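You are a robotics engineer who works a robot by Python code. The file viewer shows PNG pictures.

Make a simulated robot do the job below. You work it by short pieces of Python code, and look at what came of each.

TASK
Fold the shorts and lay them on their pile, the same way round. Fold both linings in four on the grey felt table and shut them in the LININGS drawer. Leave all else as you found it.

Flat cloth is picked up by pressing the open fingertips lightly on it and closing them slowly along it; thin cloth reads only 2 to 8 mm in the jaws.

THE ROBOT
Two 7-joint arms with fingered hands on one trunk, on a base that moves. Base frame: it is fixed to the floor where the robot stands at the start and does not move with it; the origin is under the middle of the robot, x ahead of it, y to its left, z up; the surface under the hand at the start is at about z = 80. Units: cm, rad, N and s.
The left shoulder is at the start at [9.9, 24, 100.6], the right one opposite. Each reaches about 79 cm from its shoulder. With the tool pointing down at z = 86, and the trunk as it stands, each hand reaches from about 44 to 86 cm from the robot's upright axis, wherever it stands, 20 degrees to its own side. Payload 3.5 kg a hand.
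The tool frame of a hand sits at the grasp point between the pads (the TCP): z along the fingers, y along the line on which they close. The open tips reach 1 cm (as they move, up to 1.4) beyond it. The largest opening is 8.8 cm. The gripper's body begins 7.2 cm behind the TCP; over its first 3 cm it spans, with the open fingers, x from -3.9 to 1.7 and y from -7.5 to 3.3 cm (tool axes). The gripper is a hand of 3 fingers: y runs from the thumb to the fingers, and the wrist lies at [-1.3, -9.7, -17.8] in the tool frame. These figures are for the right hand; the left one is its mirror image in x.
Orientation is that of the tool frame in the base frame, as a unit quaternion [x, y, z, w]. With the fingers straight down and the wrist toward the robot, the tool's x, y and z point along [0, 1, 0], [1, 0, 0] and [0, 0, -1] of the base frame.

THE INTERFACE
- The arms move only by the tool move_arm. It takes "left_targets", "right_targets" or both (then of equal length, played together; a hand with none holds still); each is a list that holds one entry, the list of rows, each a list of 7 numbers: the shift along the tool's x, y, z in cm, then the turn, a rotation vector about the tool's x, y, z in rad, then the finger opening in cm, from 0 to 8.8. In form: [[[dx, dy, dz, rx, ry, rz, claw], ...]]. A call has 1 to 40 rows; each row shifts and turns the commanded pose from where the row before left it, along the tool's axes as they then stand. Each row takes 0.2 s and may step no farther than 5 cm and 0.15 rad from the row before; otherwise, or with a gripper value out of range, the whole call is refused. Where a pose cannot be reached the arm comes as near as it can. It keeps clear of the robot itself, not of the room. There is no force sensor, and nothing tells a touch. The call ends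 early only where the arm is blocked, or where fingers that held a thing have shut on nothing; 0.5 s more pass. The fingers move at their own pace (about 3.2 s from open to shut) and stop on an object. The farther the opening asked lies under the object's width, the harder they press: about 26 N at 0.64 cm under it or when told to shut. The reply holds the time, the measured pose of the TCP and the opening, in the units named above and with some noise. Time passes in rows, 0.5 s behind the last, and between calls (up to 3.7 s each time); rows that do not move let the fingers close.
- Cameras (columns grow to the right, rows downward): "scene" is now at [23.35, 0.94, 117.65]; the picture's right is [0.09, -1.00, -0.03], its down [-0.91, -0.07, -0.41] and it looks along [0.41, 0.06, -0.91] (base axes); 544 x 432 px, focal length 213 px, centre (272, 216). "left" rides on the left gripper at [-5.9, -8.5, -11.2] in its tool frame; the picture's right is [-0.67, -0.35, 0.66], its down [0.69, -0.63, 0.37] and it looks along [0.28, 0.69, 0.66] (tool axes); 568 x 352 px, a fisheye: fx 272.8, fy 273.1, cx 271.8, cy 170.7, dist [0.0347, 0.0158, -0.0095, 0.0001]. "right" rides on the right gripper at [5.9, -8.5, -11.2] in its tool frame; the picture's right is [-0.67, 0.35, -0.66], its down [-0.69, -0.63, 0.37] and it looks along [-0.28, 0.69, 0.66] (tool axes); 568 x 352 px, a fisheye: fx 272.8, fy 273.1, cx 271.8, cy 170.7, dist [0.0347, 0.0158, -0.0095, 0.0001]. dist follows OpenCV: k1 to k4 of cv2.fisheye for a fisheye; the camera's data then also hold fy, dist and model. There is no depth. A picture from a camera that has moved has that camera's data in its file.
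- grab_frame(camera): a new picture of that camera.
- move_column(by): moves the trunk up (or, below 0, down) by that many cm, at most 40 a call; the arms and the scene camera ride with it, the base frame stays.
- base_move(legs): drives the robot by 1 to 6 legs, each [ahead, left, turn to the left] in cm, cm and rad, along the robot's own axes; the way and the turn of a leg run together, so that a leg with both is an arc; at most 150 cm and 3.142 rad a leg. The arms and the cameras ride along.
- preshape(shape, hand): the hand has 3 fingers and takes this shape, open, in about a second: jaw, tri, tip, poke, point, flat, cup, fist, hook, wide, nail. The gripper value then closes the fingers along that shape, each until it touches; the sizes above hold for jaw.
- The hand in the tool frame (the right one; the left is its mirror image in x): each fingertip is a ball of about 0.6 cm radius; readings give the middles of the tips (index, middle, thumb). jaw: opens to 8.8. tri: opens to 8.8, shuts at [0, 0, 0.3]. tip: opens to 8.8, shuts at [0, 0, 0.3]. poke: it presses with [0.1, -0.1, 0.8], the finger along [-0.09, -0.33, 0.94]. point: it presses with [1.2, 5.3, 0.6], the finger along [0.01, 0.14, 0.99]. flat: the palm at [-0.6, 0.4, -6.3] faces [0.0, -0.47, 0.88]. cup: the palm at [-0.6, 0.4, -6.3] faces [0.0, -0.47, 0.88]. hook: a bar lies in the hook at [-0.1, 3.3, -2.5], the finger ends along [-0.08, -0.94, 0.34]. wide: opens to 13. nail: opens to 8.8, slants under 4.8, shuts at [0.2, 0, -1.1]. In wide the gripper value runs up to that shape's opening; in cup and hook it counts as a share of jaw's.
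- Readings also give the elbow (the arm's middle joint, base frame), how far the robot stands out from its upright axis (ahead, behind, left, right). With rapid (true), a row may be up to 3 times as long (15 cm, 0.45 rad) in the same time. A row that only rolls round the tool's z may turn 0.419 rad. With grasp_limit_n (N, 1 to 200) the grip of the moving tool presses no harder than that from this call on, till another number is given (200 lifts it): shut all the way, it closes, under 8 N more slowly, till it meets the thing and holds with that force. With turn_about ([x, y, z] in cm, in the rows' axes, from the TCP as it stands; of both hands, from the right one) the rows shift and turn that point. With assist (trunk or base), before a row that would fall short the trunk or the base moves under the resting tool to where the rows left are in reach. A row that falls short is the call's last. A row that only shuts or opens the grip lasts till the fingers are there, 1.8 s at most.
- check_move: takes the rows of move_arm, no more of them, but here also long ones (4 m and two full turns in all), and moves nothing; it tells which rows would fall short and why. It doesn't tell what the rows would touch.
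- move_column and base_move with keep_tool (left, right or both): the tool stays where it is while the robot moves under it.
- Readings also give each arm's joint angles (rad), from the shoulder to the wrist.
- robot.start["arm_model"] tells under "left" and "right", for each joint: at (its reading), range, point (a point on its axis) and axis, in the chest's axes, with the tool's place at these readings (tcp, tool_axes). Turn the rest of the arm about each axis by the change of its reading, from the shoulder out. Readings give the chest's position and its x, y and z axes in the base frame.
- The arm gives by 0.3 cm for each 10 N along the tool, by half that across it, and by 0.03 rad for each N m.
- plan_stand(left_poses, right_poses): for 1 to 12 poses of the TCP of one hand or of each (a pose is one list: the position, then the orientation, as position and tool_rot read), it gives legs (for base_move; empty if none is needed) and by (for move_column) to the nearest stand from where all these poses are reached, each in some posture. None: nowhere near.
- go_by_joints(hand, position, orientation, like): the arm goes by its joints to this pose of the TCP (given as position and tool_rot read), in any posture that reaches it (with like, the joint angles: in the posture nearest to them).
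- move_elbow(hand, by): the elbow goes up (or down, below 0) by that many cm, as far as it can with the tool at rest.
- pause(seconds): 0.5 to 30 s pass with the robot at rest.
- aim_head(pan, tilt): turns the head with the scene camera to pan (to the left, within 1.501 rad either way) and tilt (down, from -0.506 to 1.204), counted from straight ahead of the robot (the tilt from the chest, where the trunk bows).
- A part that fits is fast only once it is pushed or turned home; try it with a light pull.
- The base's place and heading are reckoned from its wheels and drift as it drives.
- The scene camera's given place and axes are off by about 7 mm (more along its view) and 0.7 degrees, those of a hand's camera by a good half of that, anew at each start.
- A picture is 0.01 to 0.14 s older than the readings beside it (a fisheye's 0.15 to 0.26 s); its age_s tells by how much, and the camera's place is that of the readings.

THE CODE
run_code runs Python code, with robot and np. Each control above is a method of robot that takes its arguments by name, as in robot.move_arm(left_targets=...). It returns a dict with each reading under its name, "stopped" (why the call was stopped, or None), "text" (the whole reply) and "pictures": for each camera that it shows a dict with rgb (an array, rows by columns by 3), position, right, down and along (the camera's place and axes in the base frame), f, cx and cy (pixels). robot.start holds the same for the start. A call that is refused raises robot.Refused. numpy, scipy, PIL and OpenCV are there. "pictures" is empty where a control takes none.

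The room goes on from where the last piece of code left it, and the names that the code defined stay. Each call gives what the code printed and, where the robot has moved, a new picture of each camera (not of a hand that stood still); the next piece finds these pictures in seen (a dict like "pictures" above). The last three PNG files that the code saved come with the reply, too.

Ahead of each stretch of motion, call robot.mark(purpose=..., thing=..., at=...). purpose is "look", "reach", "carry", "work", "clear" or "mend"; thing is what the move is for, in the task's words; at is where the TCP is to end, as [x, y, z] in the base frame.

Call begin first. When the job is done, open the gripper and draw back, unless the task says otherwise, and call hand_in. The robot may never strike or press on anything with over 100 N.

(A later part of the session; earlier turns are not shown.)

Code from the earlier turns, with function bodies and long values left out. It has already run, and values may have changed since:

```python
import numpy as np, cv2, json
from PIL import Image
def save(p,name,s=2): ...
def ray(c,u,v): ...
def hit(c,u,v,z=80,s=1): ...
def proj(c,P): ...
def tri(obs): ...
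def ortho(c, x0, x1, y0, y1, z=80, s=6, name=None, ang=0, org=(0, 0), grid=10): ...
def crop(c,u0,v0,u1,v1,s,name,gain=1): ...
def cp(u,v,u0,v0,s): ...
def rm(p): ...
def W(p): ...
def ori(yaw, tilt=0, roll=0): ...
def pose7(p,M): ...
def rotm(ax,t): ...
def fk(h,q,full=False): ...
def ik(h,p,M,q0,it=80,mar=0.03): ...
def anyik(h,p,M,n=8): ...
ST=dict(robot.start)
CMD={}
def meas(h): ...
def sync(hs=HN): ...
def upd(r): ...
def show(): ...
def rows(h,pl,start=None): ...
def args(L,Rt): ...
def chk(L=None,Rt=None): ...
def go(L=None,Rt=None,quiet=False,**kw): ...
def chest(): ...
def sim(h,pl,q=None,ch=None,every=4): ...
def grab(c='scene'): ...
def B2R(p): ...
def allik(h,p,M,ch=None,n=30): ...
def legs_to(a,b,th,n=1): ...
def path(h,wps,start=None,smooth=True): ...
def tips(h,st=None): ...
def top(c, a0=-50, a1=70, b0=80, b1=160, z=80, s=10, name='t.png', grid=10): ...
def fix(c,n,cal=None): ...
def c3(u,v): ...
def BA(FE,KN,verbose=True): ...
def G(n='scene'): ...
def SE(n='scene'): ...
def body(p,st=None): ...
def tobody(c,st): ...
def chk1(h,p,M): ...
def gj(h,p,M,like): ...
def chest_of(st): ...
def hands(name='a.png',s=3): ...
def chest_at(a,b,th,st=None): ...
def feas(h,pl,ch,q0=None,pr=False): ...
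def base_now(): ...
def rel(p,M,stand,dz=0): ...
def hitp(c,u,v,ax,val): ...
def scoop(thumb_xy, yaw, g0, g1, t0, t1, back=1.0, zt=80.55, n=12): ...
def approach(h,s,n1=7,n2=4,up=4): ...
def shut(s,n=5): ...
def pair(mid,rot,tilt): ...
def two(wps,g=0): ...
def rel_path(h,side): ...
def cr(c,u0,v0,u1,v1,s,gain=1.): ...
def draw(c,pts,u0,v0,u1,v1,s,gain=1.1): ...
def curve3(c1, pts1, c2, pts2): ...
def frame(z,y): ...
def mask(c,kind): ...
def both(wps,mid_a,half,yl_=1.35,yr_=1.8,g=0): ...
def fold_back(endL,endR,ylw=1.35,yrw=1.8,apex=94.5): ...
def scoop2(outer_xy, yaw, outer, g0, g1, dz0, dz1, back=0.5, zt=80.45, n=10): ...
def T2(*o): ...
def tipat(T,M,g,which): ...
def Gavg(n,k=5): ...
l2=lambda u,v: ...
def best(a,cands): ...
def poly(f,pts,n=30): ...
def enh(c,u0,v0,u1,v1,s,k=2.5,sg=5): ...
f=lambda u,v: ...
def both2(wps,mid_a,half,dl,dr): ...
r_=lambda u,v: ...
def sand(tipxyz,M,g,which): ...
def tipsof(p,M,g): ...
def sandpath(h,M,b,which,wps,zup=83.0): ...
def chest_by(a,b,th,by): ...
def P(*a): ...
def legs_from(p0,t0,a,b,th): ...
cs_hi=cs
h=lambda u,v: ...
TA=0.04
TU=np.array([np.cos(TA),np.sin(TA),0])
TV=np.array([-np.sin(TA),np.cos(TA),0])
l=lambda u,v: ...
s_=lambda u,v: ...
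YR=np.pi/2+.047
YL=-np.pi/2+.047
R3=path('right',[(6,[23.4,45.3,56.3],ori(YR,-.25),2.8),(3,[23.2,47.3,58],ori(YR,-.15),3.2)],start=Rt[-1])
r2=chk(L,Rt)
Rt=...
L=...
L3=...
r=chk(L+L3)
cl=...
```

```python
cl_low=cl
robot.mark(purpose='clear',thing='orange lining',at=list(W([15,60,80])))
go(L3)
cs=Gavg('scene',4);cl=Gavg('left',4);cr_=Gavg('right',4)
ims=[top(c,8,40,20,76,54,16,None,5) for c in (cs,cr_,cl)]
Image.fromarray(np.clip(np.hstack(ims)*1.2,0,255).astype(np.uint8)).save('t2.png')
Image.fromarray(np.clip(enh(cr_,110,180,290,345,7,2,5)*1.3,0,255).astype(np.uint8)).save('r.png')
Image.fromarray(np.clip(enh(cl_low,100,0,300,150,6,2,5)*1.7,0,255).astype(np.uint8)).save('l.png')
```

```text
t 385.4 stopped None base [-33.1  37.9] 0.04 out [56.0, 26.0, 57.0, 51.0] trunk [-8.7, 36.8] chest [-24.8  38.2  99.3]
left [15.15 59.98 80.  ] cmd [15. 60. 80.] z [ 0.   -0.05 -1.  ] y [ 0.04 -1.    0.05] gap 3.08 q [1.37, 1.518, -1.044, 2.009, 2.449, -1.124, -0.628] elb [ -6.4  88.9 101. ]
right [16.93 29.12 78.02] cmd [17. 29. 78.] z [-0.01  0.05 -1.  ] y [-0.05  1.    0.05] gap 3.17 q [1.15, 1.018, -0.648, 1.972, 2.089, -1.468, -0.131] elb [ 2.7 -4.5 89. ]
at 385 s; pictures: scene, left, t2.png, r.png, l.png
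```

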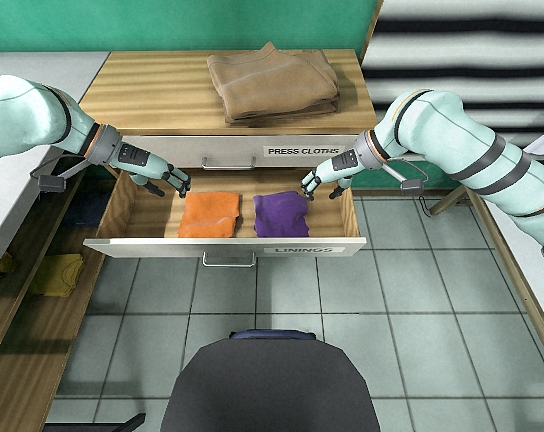

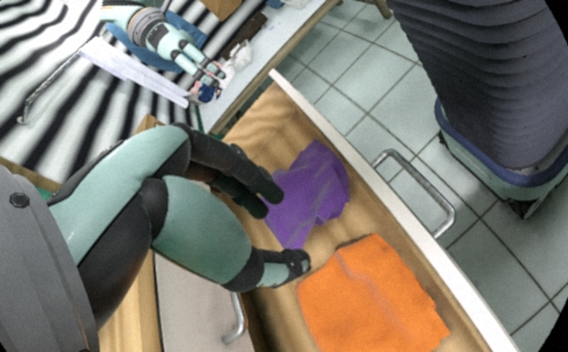

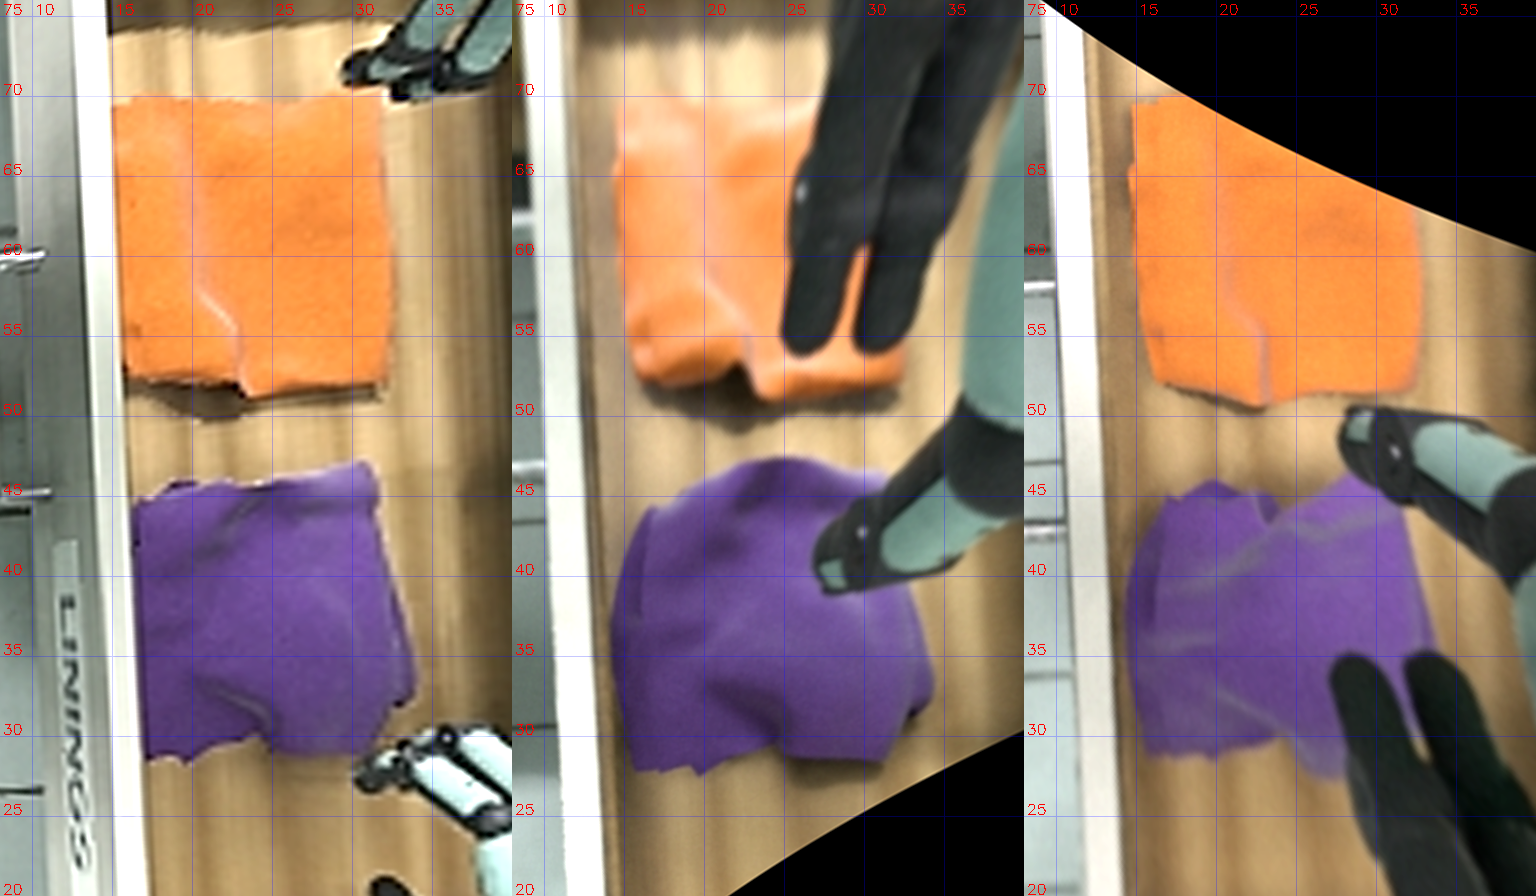

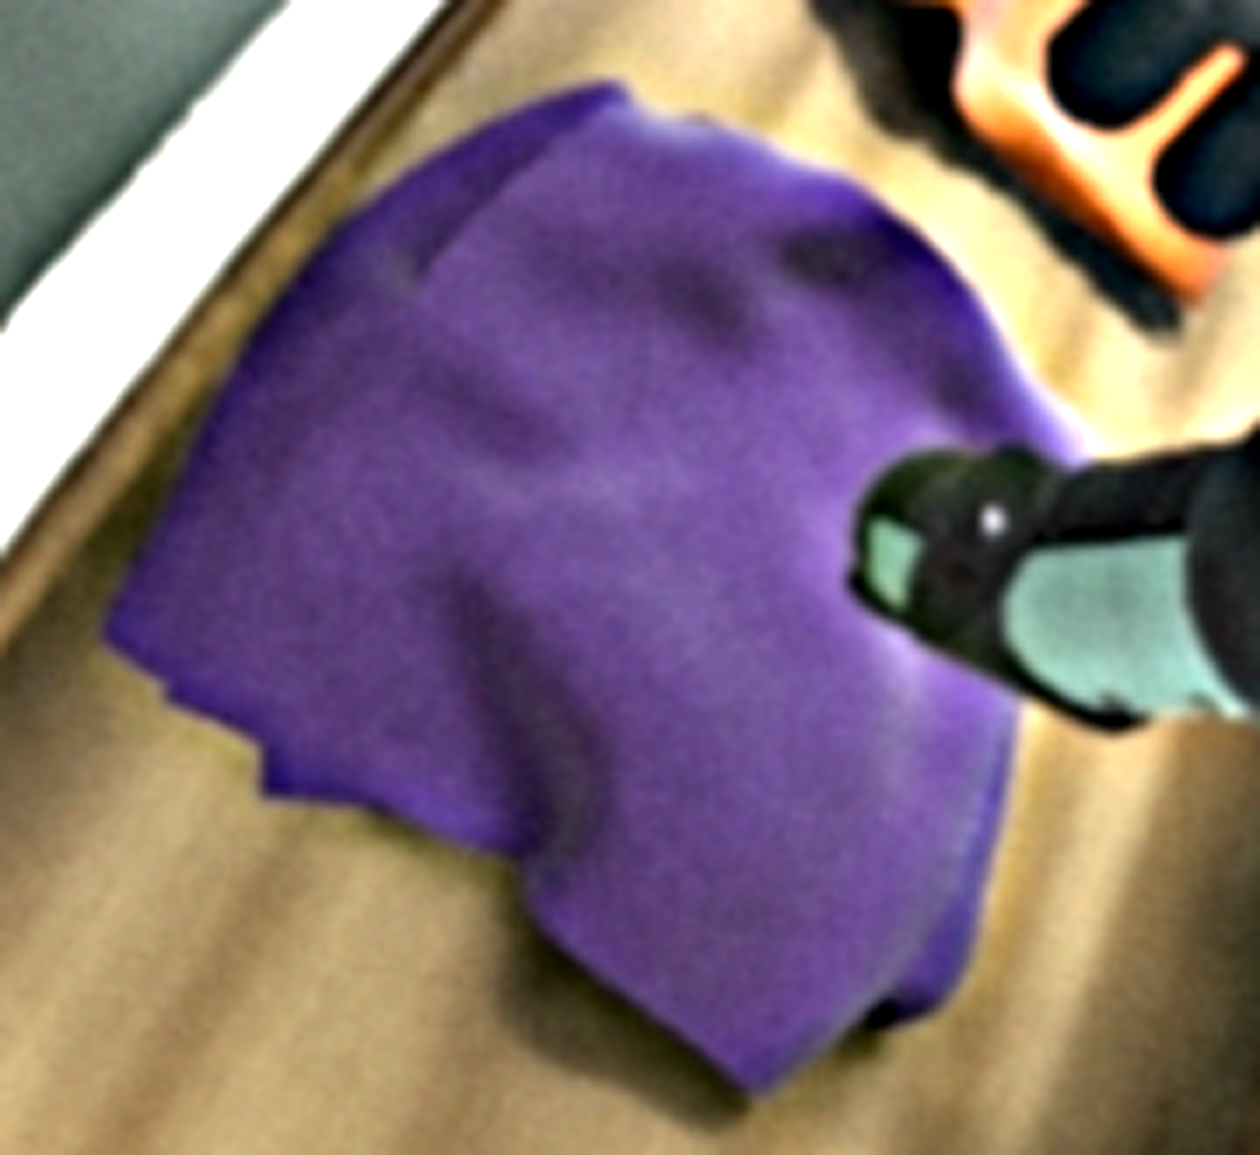

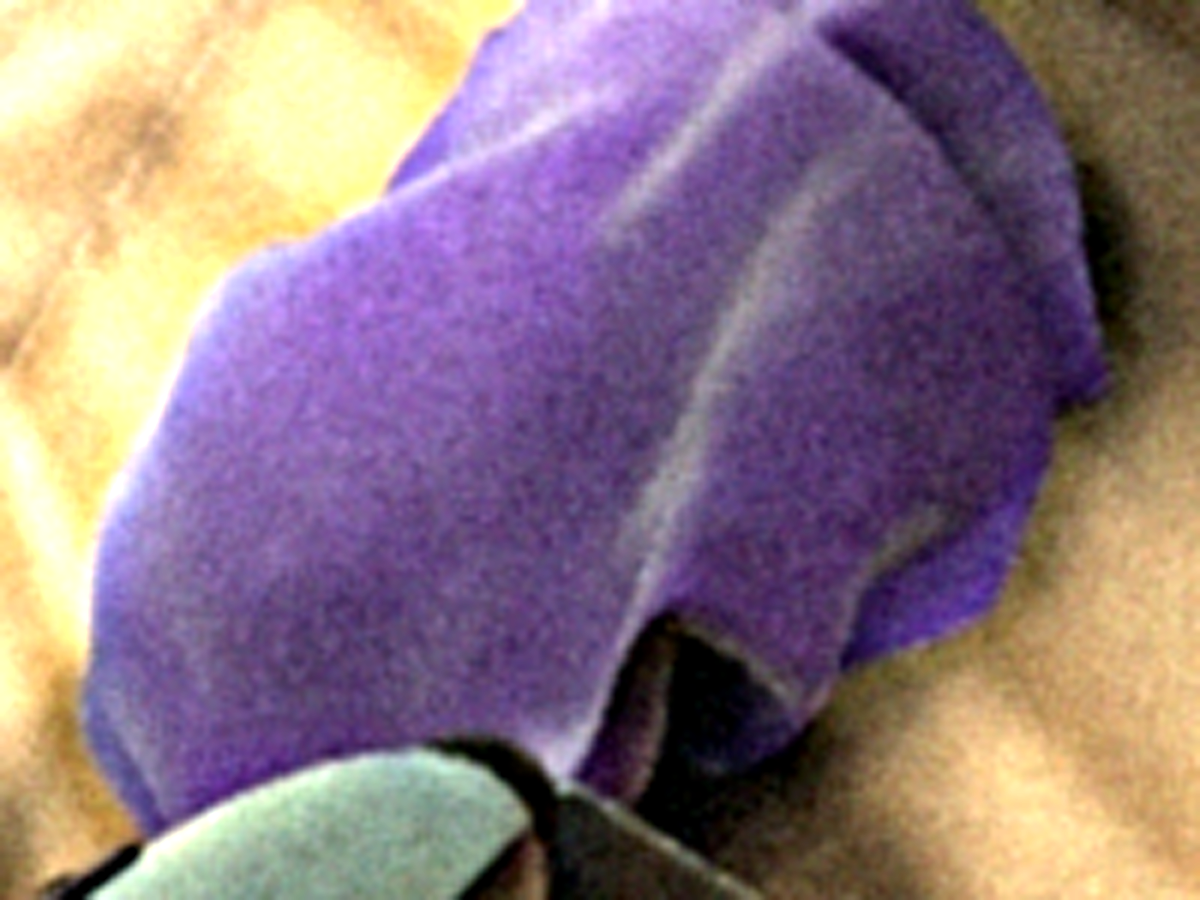

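```python
MS=ori(YR,-.3,-.3);print(np.round(MS,2));g=3.2
def midtip(T,M,g):
    return np.array(T,float)-M@np.array([-.2,(g+1.25)/2,.25])
Rt=path('right',[(7,midtip([24.3,39.5,61],MS,g),MS,g),(3,midtip([24.6,41,55.3],MS,g),MS,g),(5,midtip([25.2,46.3,55.0],MS,g),MS,g),(2,midtip([24.8,47.6,57.5],MS,g),MS,g),(5,[16,40,72],ori(YR,-.1,-.4),2.0)])
r=chk(None,Rt);sim('right',Rt)
for p,M,g_ in Rt[6::3]: print(np.round(p,1),'wrist',np.round(p+M@[-1.3,-9.7,-17.8],1),'body',np.round(p+M@[-3.9,3.3,-10],1),'cam',np.round(p+M@[5.9,-8.5,-11.2],1))
```

```text
[[-0.95 -0.04  0.31]
 [-0.13  0.95 -0.27]
 [-0.28 -0.3  -0.91]]
right_targets 22 maxstep 4.46 0.066
every row is in reach
right fingertips at the last pose, as now bent (base frame): [[30.3, 33.2, 71.3], [31.6, 32.9, 71.8], [29.3, 29.0, 72.0]]
right 3 [21.7 33.9 69.4] [ 1.2   0.74 -0.84  1.76  1.65 -1.47 -0.16] err 0.0 elb [ 6.  2. 85.]
right 7 [24.3 38.  59.5] [ 1.18  0.49 -0.97  1.47  1.27 -1.34 -0.27] err 0.0 elb [ 5.  9. 81.]
right 11 [24.7 40.9 55.9] [ 1.18  0.36 -1.    1.27  1.19 -1.24 -0.35] err 0.0 elb [ 5. 13. 80.]
right 15 [24.9 45.1 56.7] [ 1.25  0.25 -1.01  1.16  1.18 -1.24 -0.33] err 0.02 elb [ 6. 17. 80.]
right 19 [19.3 42.3 67.4] [ 1.19  0.52 -0.94  1.8   1.25 -1.48  0.01] err 0.0 elb [ 6.  9. 81.]
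right 21 [16. 40. 72.] [ 1.15  0.64 -0.87  2.07  1.28 -1.52  0.12] err 0.0 elb [ 5.  5. 82.]
[24.1 37.4 61.8] wrist [20.3 33.1 81.3] body [24.6 43.8 71.1] cam [15.5 31.5 72.9]
[24.4 38.9 56.1] wrist [20.6 34.6 75.6] body [24.9 45.3 65.4] cam [15.8 33.  67.2]
[24.9 42.1 55.9] wrist [21.1 37.8 75.4] body [25.3 48.5 65.1] cam [16.2 36.2 66.9]
[24.9 45.1 56.7] wrist [21.1 40.7 76.2] body [25.4 51.4 65.9] cam [16.2 39.2 67.7]
[21.6 43.8 63.9] wrist [17.2 37.9 82.9] body [21.7 49.4 73.7] cam [12.6 37.  74.2]
[16. 40. 72.] wrist [10.6 31.8 89.8] body [15.5 44.3 82.3] cam [ 6.6 31.9 80.8]
at 385 s; pictures: scene
```

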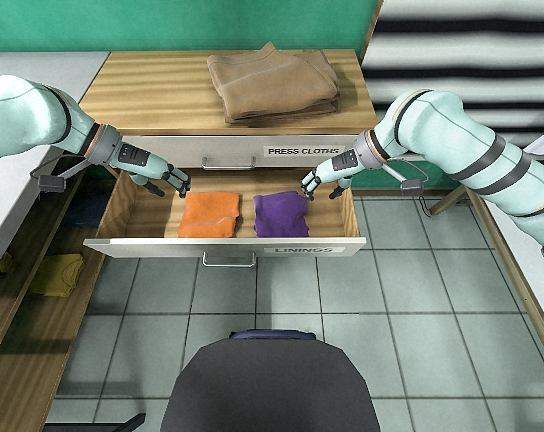

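```python
robot.mark(purpose='work',thing='purple lining',at=list(W([25,46,56])))
go(None,Rt)
cs=Gavg('scene',3);cl=Gavg('left',4);cr_=Gavg('right',4)
ims=[top(c,8,40,20,76,54,16,None,5) for c in (cs,cr_,cl)]
Image.fromarray(np.clip(np.hstack(ims)*1.2,0,255).astype(np.uint8)).save('t2.png')
Image.fromarray(cr(cr_,0,0,568,352,2,1.4)).save('r.png')
```

```text
t 390.4 stopped None base [-33.1  37.9] 0.04 out [56.0, 26.0, 57.0, 41.0] trunk [-8.7, 36.8] chest [-24.7  38.3  99.3]
left [15.17 60.02 79.96] cmd [15. 60. 80.] z [ 0.   -0.05 -1.  ] y [ 0.04 -1.    0.05] gap 3.08 q [1.372, 1.518, -1.044, 2.009, 2.45, -1.126, -0.625] elb [ -6.4  89.  101. ]
right [15.96 40.16 71.94] cmd [16. 40. 72.] z [ 0.39 -0.07 -0.92] y [-0.04  0.99 -0.1 ] gap 2.15 q [1.155, 0.651, -0.88, 2.089, 1.279, -1.52, 0.145] elb [ 4.9  4.7 82.3]
at 390 s; pictures: scene, right, t2.png, r.png
```

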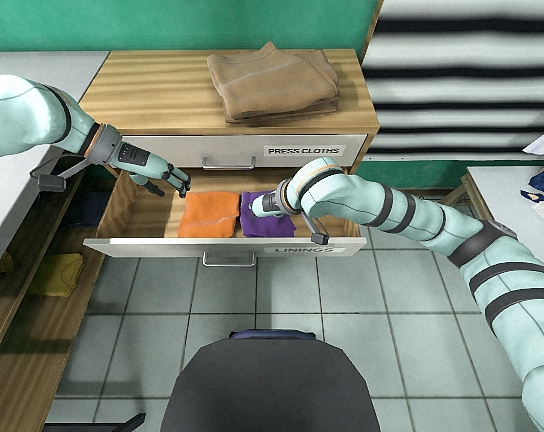

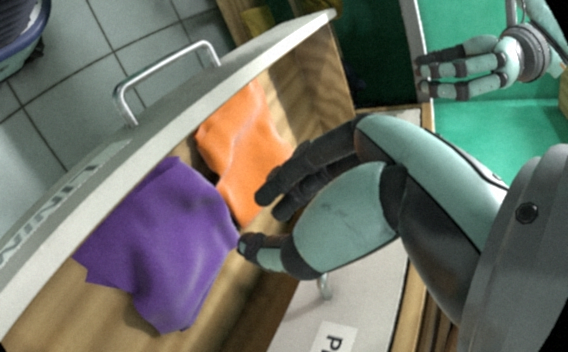

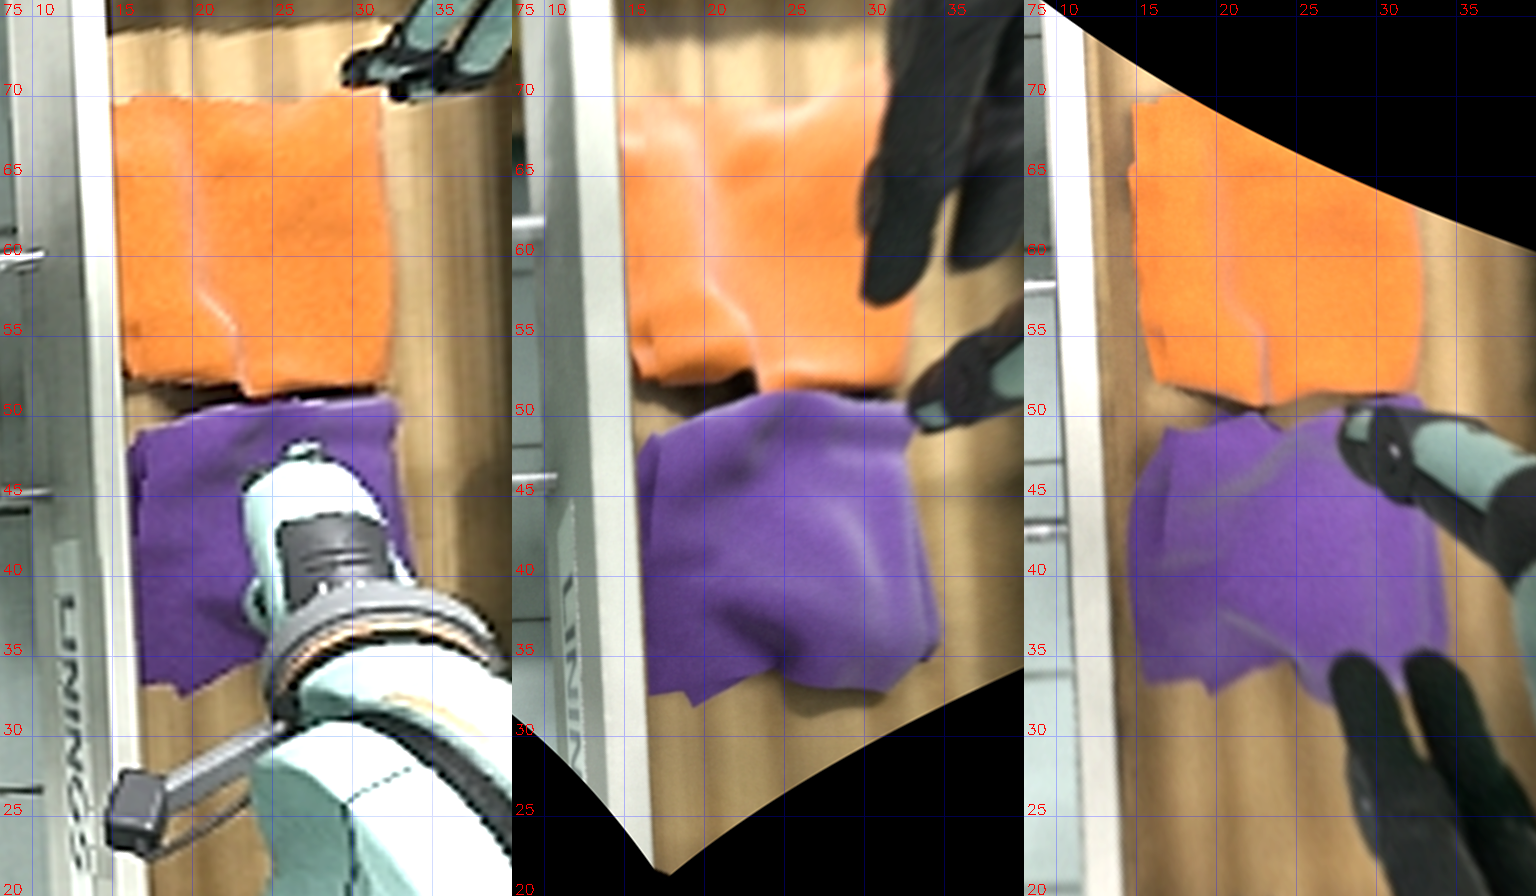

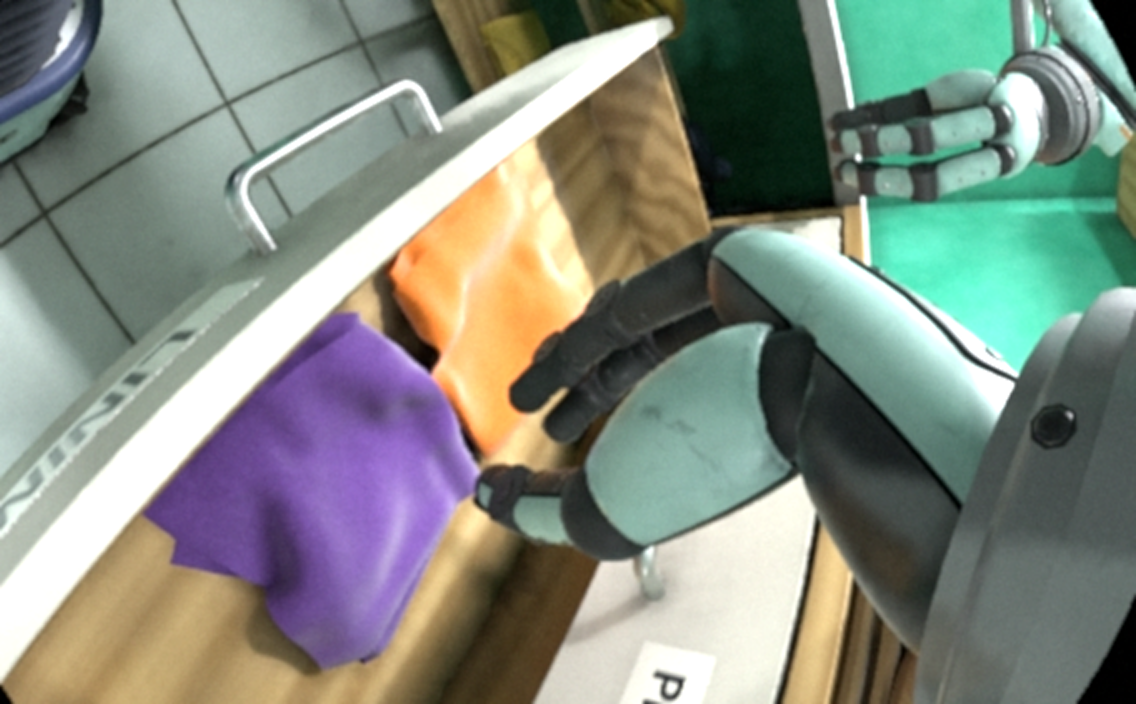

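```python
show()
print(TU,TV,TA)
c=G('scene'); save(c,'s.png',2)
```

```text
t 390.4 stopped None base [-33.1  37.9] 0.04 out [56.0, 26.0, 57.0, 41.0] trunk [-8.7, 36.8] chest [-24.7  38.3  99.3]
left [15.17 60.02 79.96] cmd [15. 60. 80.] z [ 0.   -0.05 -1.  ] y [ 0.04 -1.    0.05] gap 3.08 q [1.372, 1.518, -1.044, 2.009, 2.45, -1.126, -0.625] elb [ -6.4  89.  101. ]
right [15.96 40.16 71.94] cmd [16. 40. 72.] z [ 0.39 -0.07 -0.92] y [-0.04  0.99 -0.1 ] gap 2.15 q [1.155, 0.651, -0.88, 2.089, 1.279, -1.52, 0.145] elb [ 4.9  4.7 82.3]
[0.99920011 0.03998933 0.        ] [-0.03998933  0.99920011  0.        ] 0.04
at 390 s; pictures: s.png
```

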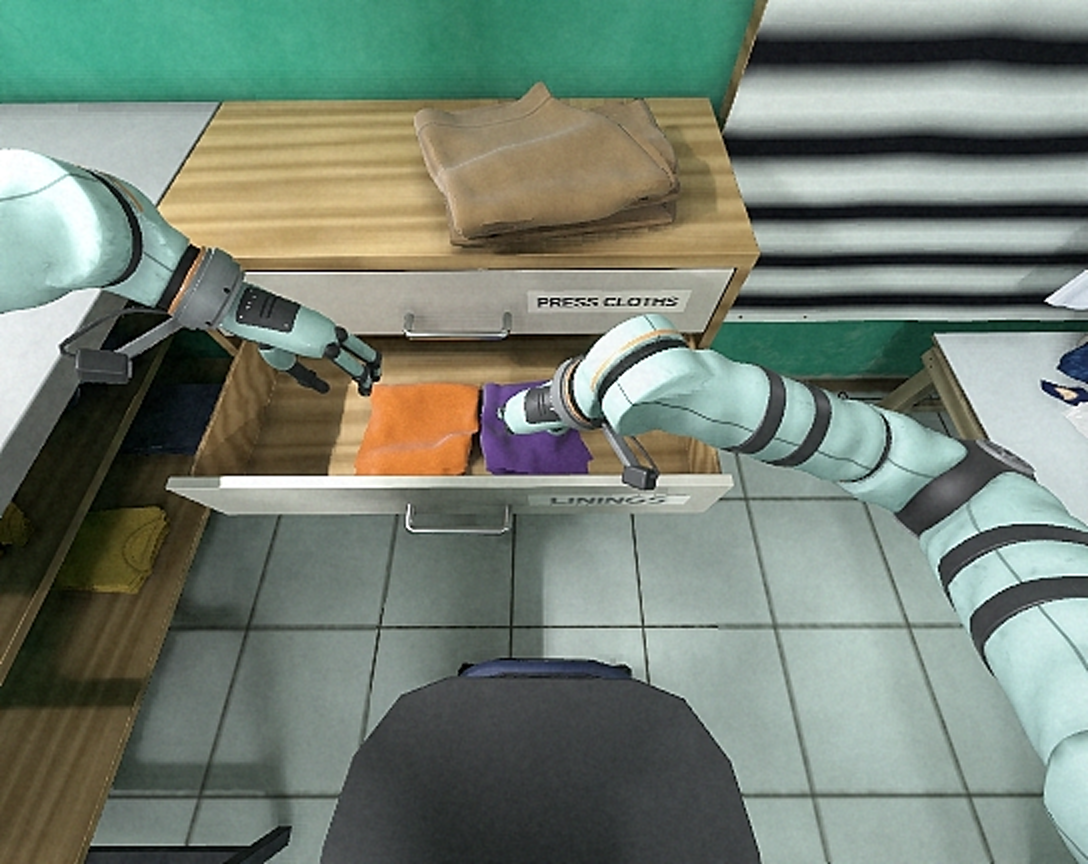

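```python
for z in (72,76,80):
    print(z,hitp(c,*f(935,335),2,z),hitp(c,*f(1088,600),2,z))
Mp=ori(YR,-0.1,-0.8)
p0=np.array([5.5,38.0,60.5])
Rt=path('right',[(4,[7.0,39.0,70.0],ori(YR,-0.1,-0.65),1.2),(4,p0+np.array([0,0,0.3]),Mp,1.0),(3,p0+TU*4.5,Mp,1.0),(10,p0+TU*24,Mp,1.0),(4,p0+TU*27.3,Mp,1.0)])
sim('right',Rt,every=2)
r=chk(None,Rt)
for p,M,g in Rt[:12]: print(np.round(p,1))
```

```text
72 [ 30.8 -10.3  72. ] [ -1.2 -13.1  72. ]
76 [27.3 -5.9 76. ] [-1.8 -8.5 76. ]
80 [23.8 -1.5 80. ] [-2.4 -3.8 80. ]
right 1 [11.2 39.6 71.4] [ 1.05  0.65 -0.95  2.29  1.05 -1.59  0.25] err 0.01 elb [ 3.  4. 80.]
right 3 [ 7. 39. 70.] [ 0.93  0.64 -1.07  2.43  0.77 -1.65  0.29] err 0.01 elb [-0.  3. 77.]
right 5 [ 5.9 38.4 65.1] [ 0.8   0.67 -1.19  2.37  0.44 -1.44  0.21] err 0.01 elb [-4.  1. 75.]
right 7 [ 5.5 38.  60.8] [ 0.73  0.68 -1.28  2.26  0.16 -1.26  0.18] err 0.0 elb [-6.  0. 75.]
right 9 [ 8.1 38.1 60.5] [ 0.78  0.69 -1.26  2.2   0.2  -1.2   0.17] err 0.0 elb [-5.  1. 75.]
right 11 [11.8 38.3 60.5] [ 0.86  0.7  -1.23  2.12  0.27 -1.11  0.14] err 0.0 elb [-2.  1. 77.]
right 13 [15.9 38.4 60.5] [ 0.95  0.71 -1.22  2.01  0.33 -1.01  0.1 ] err 0.0 elb [-0.  1. 78.]
right 15 [20.4 38.6 60.5] [ 1.05  0.71 -1.22  1.88  0.4  -0.89  0.05] err 0.0 elb [ 2.  2. 80.]
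right 17 [24.7 38.8 60.5] [ 1.14  0.69 -1.24  1.73  0.47 -0.77 -0.02] err 0.0 elb [ 4.  4. 82.]
right 19 [28.2 38.9 60.5] [ 1.22  0.67 -1.27  1.6   0.53 -0.66 -0.09] err 0.0 elb [ 6.  5. 83.]
right 21 [30.6 39.  60.5] [ 1.28  0.65 -1.31  1.49  0.58 -0.59 -0.14] err 0.0 elb [ 7.  6. 84.]
right 23 [32.4 39.1 60.5] [ 1.33  0.63 -1.34  1.41  0.63 -0.52 -0.18] err 0.0 elb [ 8.  7. 85.]
right 24 [32.8 39.1 60.5] [ 1.34  0.63 -1.35  1.39  0.64 -0.51 -0.19] err 0.0 elb [ 8.  7. 85.]
right_targets 25 maxstep 3.11 0.063
every row is in reach
right fingertips at the last pose, as now bent (base frame): [[45.5, 25.4, 59.8], [46.5, 25.2, 60.8], [44.7, 22.3, 60.5]]
[14.  39.8 71.8]
[11.2 39.6 71.4]
[ 8.5 39.3 70.8]
[ 7. 39. 70.]
[ 6.4 38.7 68.1]
[ 5.9 38.4 65.1]
[ 5.6 38.1 62.2]
[ 5.5 38.  60.8]
[ 6.3 38.  60.6]
[ 8.1 38.1 60.5]
[10.  38.2 60.5]
[11.8 38.3 60.5]
at 390 s; pictures: scene
```

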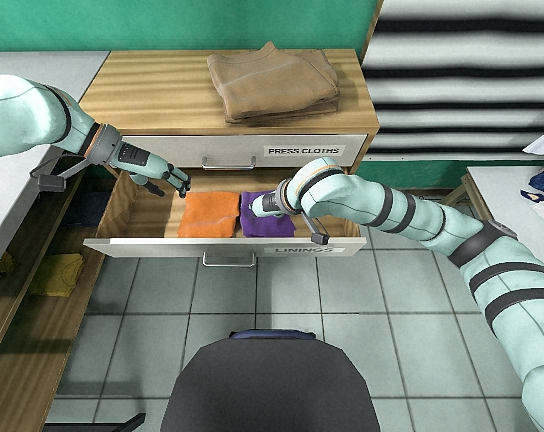

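```python
cr_=G('right'); save(cr_,'r.png',2)
cl_=G('left'); save(cl_,'l.png',2)
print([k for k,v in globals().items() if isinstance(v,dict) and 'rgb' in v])
for k,v in list(globals().items()):
    if isinstance(v,dict) and 'rgb' in v and np.asarray(v['rgb']).shape[0]==432:
        P=W([27,-6,76]); uv=proj(v,np.array([P]))[0]
        print(k,np.round(rm(v['position'])),np.round(uv))
```

```text
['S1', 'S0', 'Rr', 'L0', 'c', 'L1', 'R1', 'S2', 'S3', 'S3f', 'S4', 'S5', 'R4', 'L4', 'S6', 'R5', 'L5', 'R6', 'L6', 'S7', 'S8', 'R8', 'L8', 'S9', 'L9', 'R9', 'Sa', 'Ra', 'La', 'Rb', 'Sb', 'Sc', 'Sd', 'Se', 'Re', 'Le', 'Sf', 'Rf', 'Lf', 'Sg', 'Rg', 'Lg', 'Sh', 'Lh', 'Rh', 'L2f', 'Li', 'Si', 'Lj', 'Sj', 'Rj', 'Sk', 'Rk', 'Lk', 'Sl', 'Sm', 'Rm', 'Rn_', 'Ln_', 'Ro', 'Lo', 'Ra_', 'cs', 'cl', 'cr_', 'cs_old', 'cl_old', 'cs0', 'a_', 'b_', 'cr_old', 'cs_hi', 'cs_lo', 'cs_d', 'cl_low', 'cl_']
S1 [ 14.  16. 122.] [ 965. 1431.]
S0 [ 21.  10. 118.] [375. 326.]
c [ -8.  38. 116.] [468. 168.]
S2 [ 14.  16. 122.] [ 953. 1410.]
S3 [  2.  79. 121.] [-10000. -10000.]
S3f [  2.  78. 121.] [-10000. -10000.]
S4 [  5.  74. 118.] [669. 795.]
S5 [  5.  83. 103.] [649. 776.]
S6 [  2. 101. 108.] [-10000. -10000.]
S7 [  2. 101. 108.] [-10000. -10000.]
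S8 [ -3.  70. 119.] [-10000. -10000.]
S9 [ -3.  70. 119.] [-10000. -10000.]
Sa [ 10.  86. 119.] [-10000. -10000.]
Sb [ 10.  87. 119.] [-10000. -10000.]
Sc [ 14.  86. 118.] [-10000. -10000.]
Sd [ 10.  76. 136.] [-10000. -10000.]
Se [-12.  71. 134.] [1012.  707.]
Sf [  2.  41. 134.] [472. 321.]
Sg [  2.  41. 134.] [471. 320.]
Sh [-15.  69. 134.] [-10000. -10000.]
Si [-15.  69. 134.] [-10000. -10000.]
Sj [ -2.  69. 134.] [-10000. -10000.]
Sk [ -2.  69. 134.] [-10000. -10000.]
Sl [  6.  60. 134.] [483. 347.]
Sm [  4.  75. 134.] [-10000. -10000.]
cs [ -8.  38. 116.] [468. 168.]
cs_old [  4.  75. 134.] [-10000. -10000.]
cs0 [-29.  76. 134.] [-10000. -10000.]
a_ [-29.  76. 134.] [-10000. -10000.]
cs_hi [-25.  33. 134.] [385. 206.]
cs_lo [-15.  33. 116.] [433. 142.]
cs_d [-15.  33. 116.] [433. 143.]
at 390 s; pictures: r.png, l.png
```

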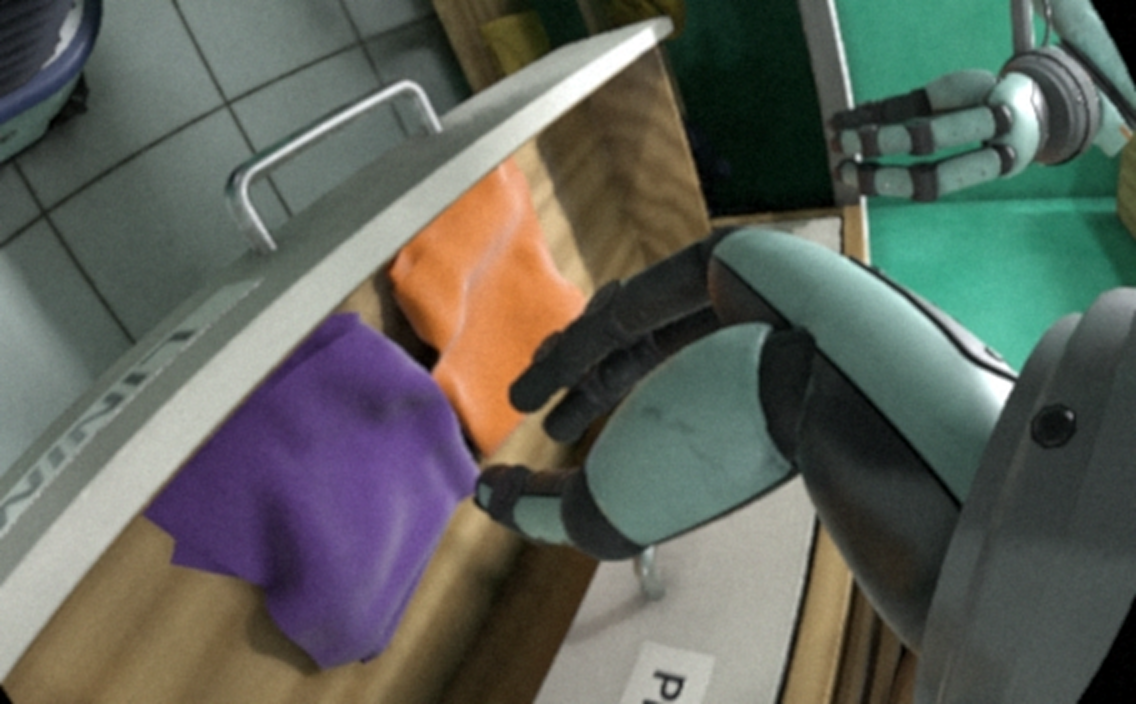

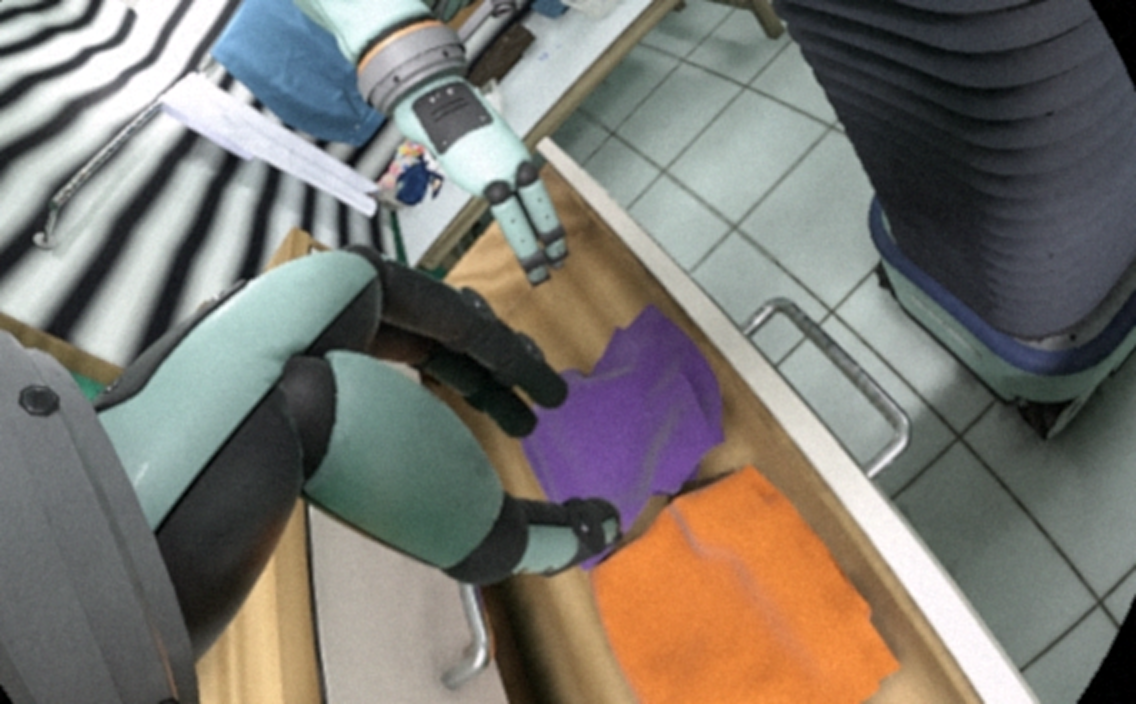

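```python
try:
    print(T2((c,*f(935,335)),(cl_,*f(415,268))))
except Exception as e: print(e)
save(cs_hi,'h.png',2)
```

```text
[ 62.6 -50.5  35.2] [array([-0.1,  0.8]), array([-0.7,  0.2])]
None
at 390 s; pictures: h.png
```

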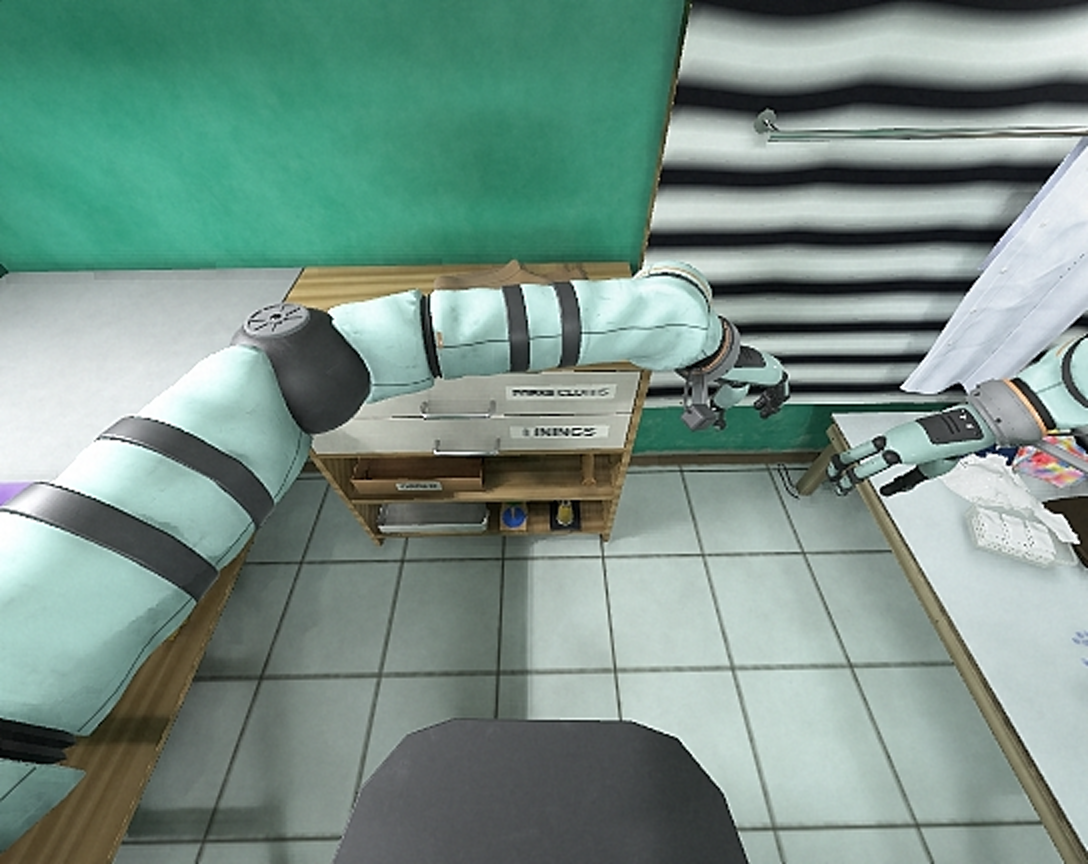

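```python
Mp=ori(YR,-0.1,-0.8)
U=np.array([np.cos(0.045),np.sin(0.045),0])
p0=np.array([6.0,38.0,60.5])
reach=path('right',[(3,[7.6,39.0,69.6],ori(YR,-0.1,-0.65),1.4),(4,p0+np.array([0,0,0.4]),Mp,1.3),(2,p0+U*2.6,Mp,1.3)])
for p,M,g in reach: print(np.round(p,1))
push=path('right',[(3,p0+U*6.5,Mp,1.3),(8,p0+U*23.5,Mp,1.3),(5,p0+U*27.5,Mp,1.3)],start=reach[-1])
for p,M,g in push: print(np.round(p,1))
r=chk(None,reach+push)
if 'every row' in r['text']:
    robot.mark(purpose='work',thing='LININGS drawer (push it shut)',at=list(W(p0+U*27.5)))
    go(None,reach+push)
    print('lag',rm(ST['right_position'])-CMD['right'][0])
    c=G('scene'); save(c,'s.png',2)
    cr_=G('right'); save(cr_,'r.png',2)
    cl_=G('left'); save(cl_,'l.png',2)
```

```text
[13.3 39.7 71.6]
[ 9.8 39.4 70.7]
[ 7.6 39.  69.6]
[ 6.9 38.7 67.7]
[ 6.4 38.4 64.8]
[ 6.1 38.1 62.2]
[ 6.  38.  60.9]
[ 7.2 38.1 60.6]
[ 8.6 38.1 60.5]
[ 9.5 38.2 60.5]
[10.9 38.2 60.5]
[12.5 38.3 60.5]
[14.3 38.4 60.5]
[16.5 38.5 60.5]
[18.9 38.6 60.5]
[21.4 38.7 60.5]
[23.9 38.8 60.5]
[26.1 38.9 60.5]
[28.1 39.  60.5]
[29.5 39.1 60.5]
[30.6 39.1 60.5]
[31.7 39.2 60.5]
[32.6 39.2 60.5]
[33.2 39.2 60.5]
[33.5 39.2 60.5]
right_targets 25 maxstep 3.67 0.083
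every row is in reach
right fingertips at the last pose, as now bent (base frame): [[46.2, 25.3, 59.8], [47.2, 25.1, 60.8], [45.4, 22.3, 60.5]]
t 395.9 stopped None base [-33.   37.9] 0.04 out [68.0, 26.0, 57.0, 38.0] trunk [-8.7, 36.8] chest [-24.7  38.3  99.3]
left [15.15 60.03 79.98] cmd [15. 60. 80.] z [ 0.   -0.05 -1.  ] y [ 0.04 -1.    0.05] gap 3.08 q [1.372, 1.518, -1.044, 2.009, 2.449, -1.126, -0.627] elb [ -6.4  88.9 101. ]
right [33.36 39.36 60.51] cmd [33.47 39.24 60.5 ] z [ 0.72 -0.04 -0.7 ] y [-0.04  0.99 -0.1 ] gap 1.29 q [1.328, 0.614, -1.316, 1.381, 0.684, -0.525, -0.246] elb [ 7.4  7.5 84.9]
lag [-0.07216095  0.16291761  0.        ]
at 396 s; pictures: scene, right, s.png, r.png, l.png
```

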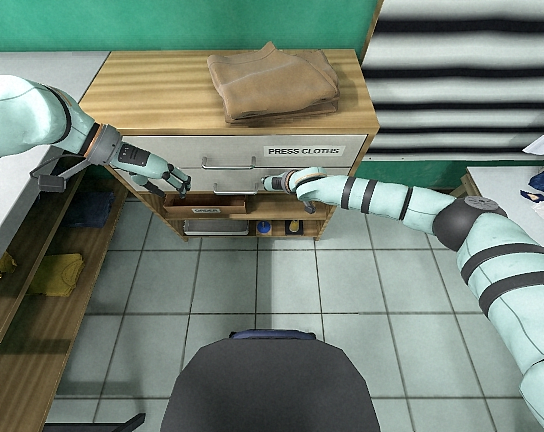

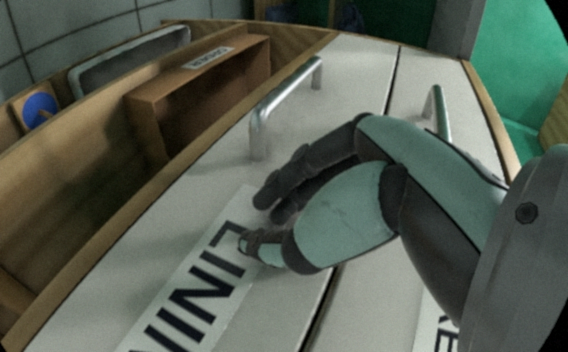

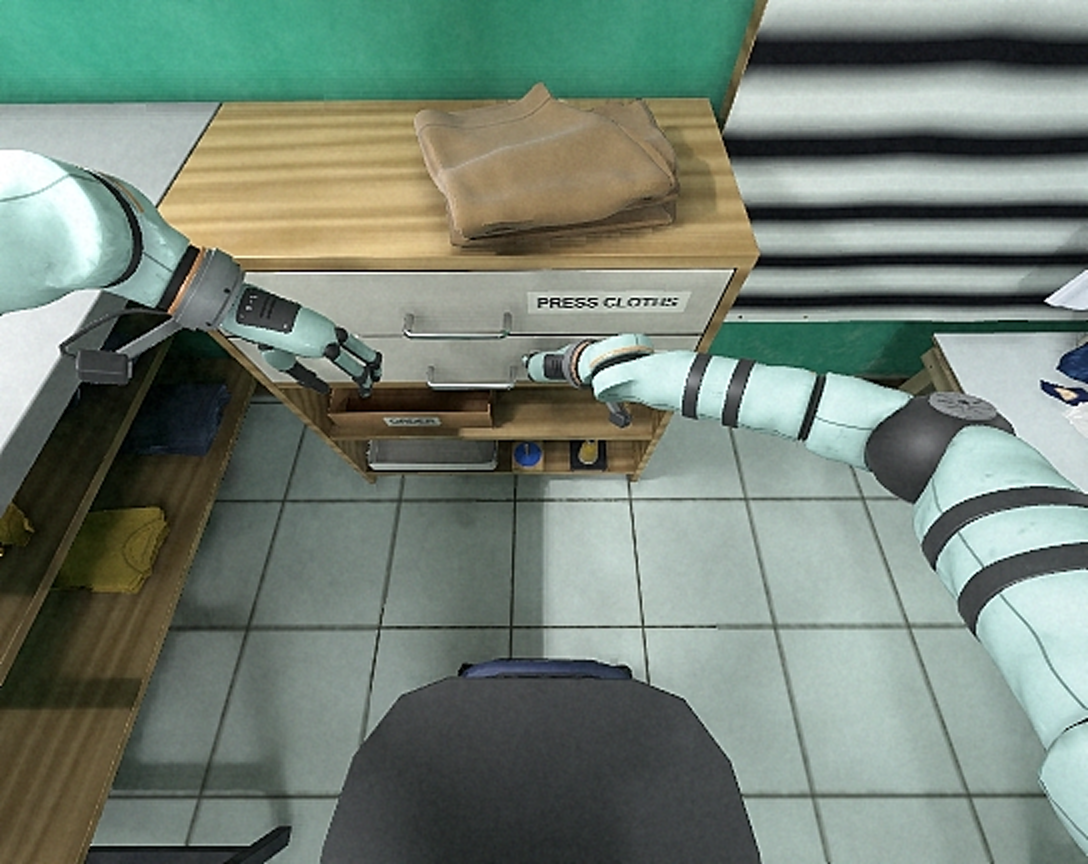

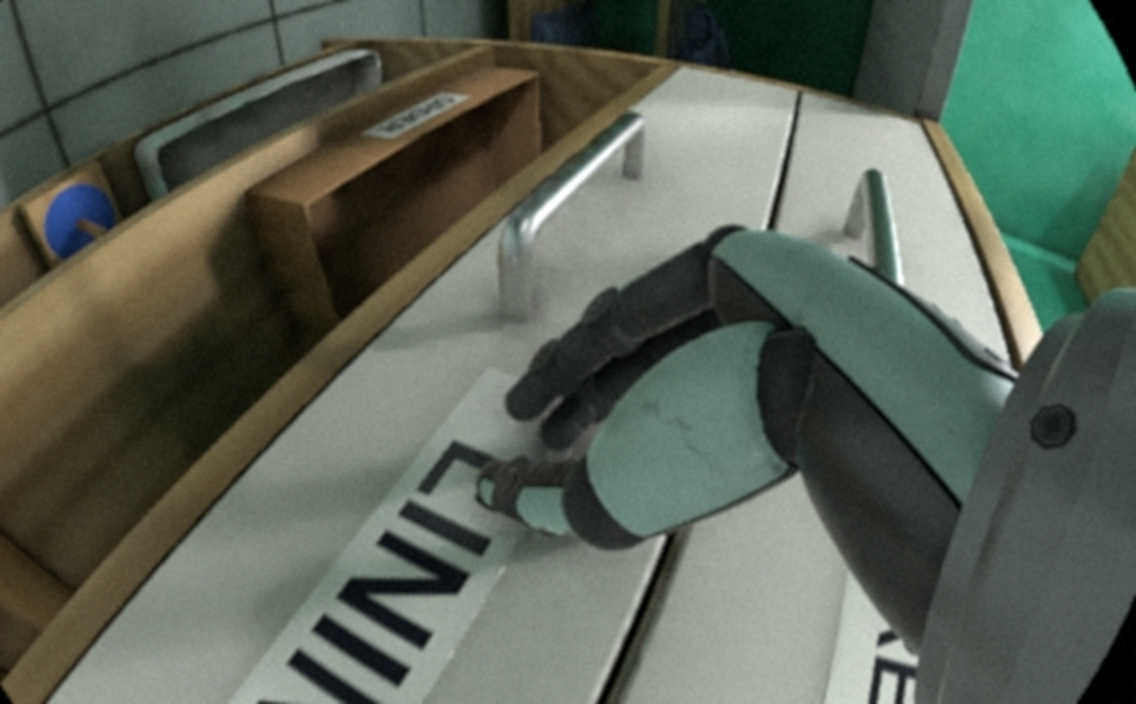

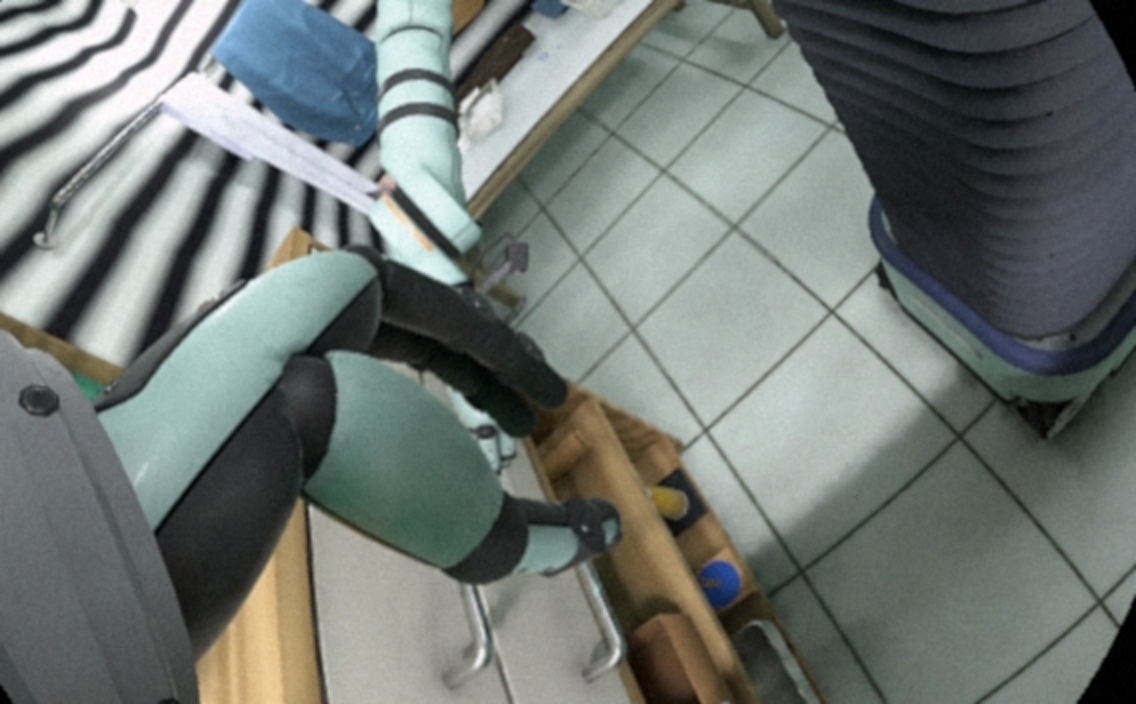

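```python
ra=Gavg('right',6); sa=Gavg('scene',6)
def crop(c,u0,v0,u1,v1,s,name):
    im=np.asarray(c['rgb'])[v0:v1,u0:u1]
    Image.fromarray(cv2.resize(im,None,fx=s,fy=s,interpolation=cv2.INTER_CUBIC)).save(name)
crop(ra,300,10,500,130,6,'r1.png')
crop(ra,250,240,400,352,7,'r2.png')
crop(sa,110,125,390,215,5,'s1.png')
```

```text
at 396 s; pictures: r1.png, r2.png, s1.png
```

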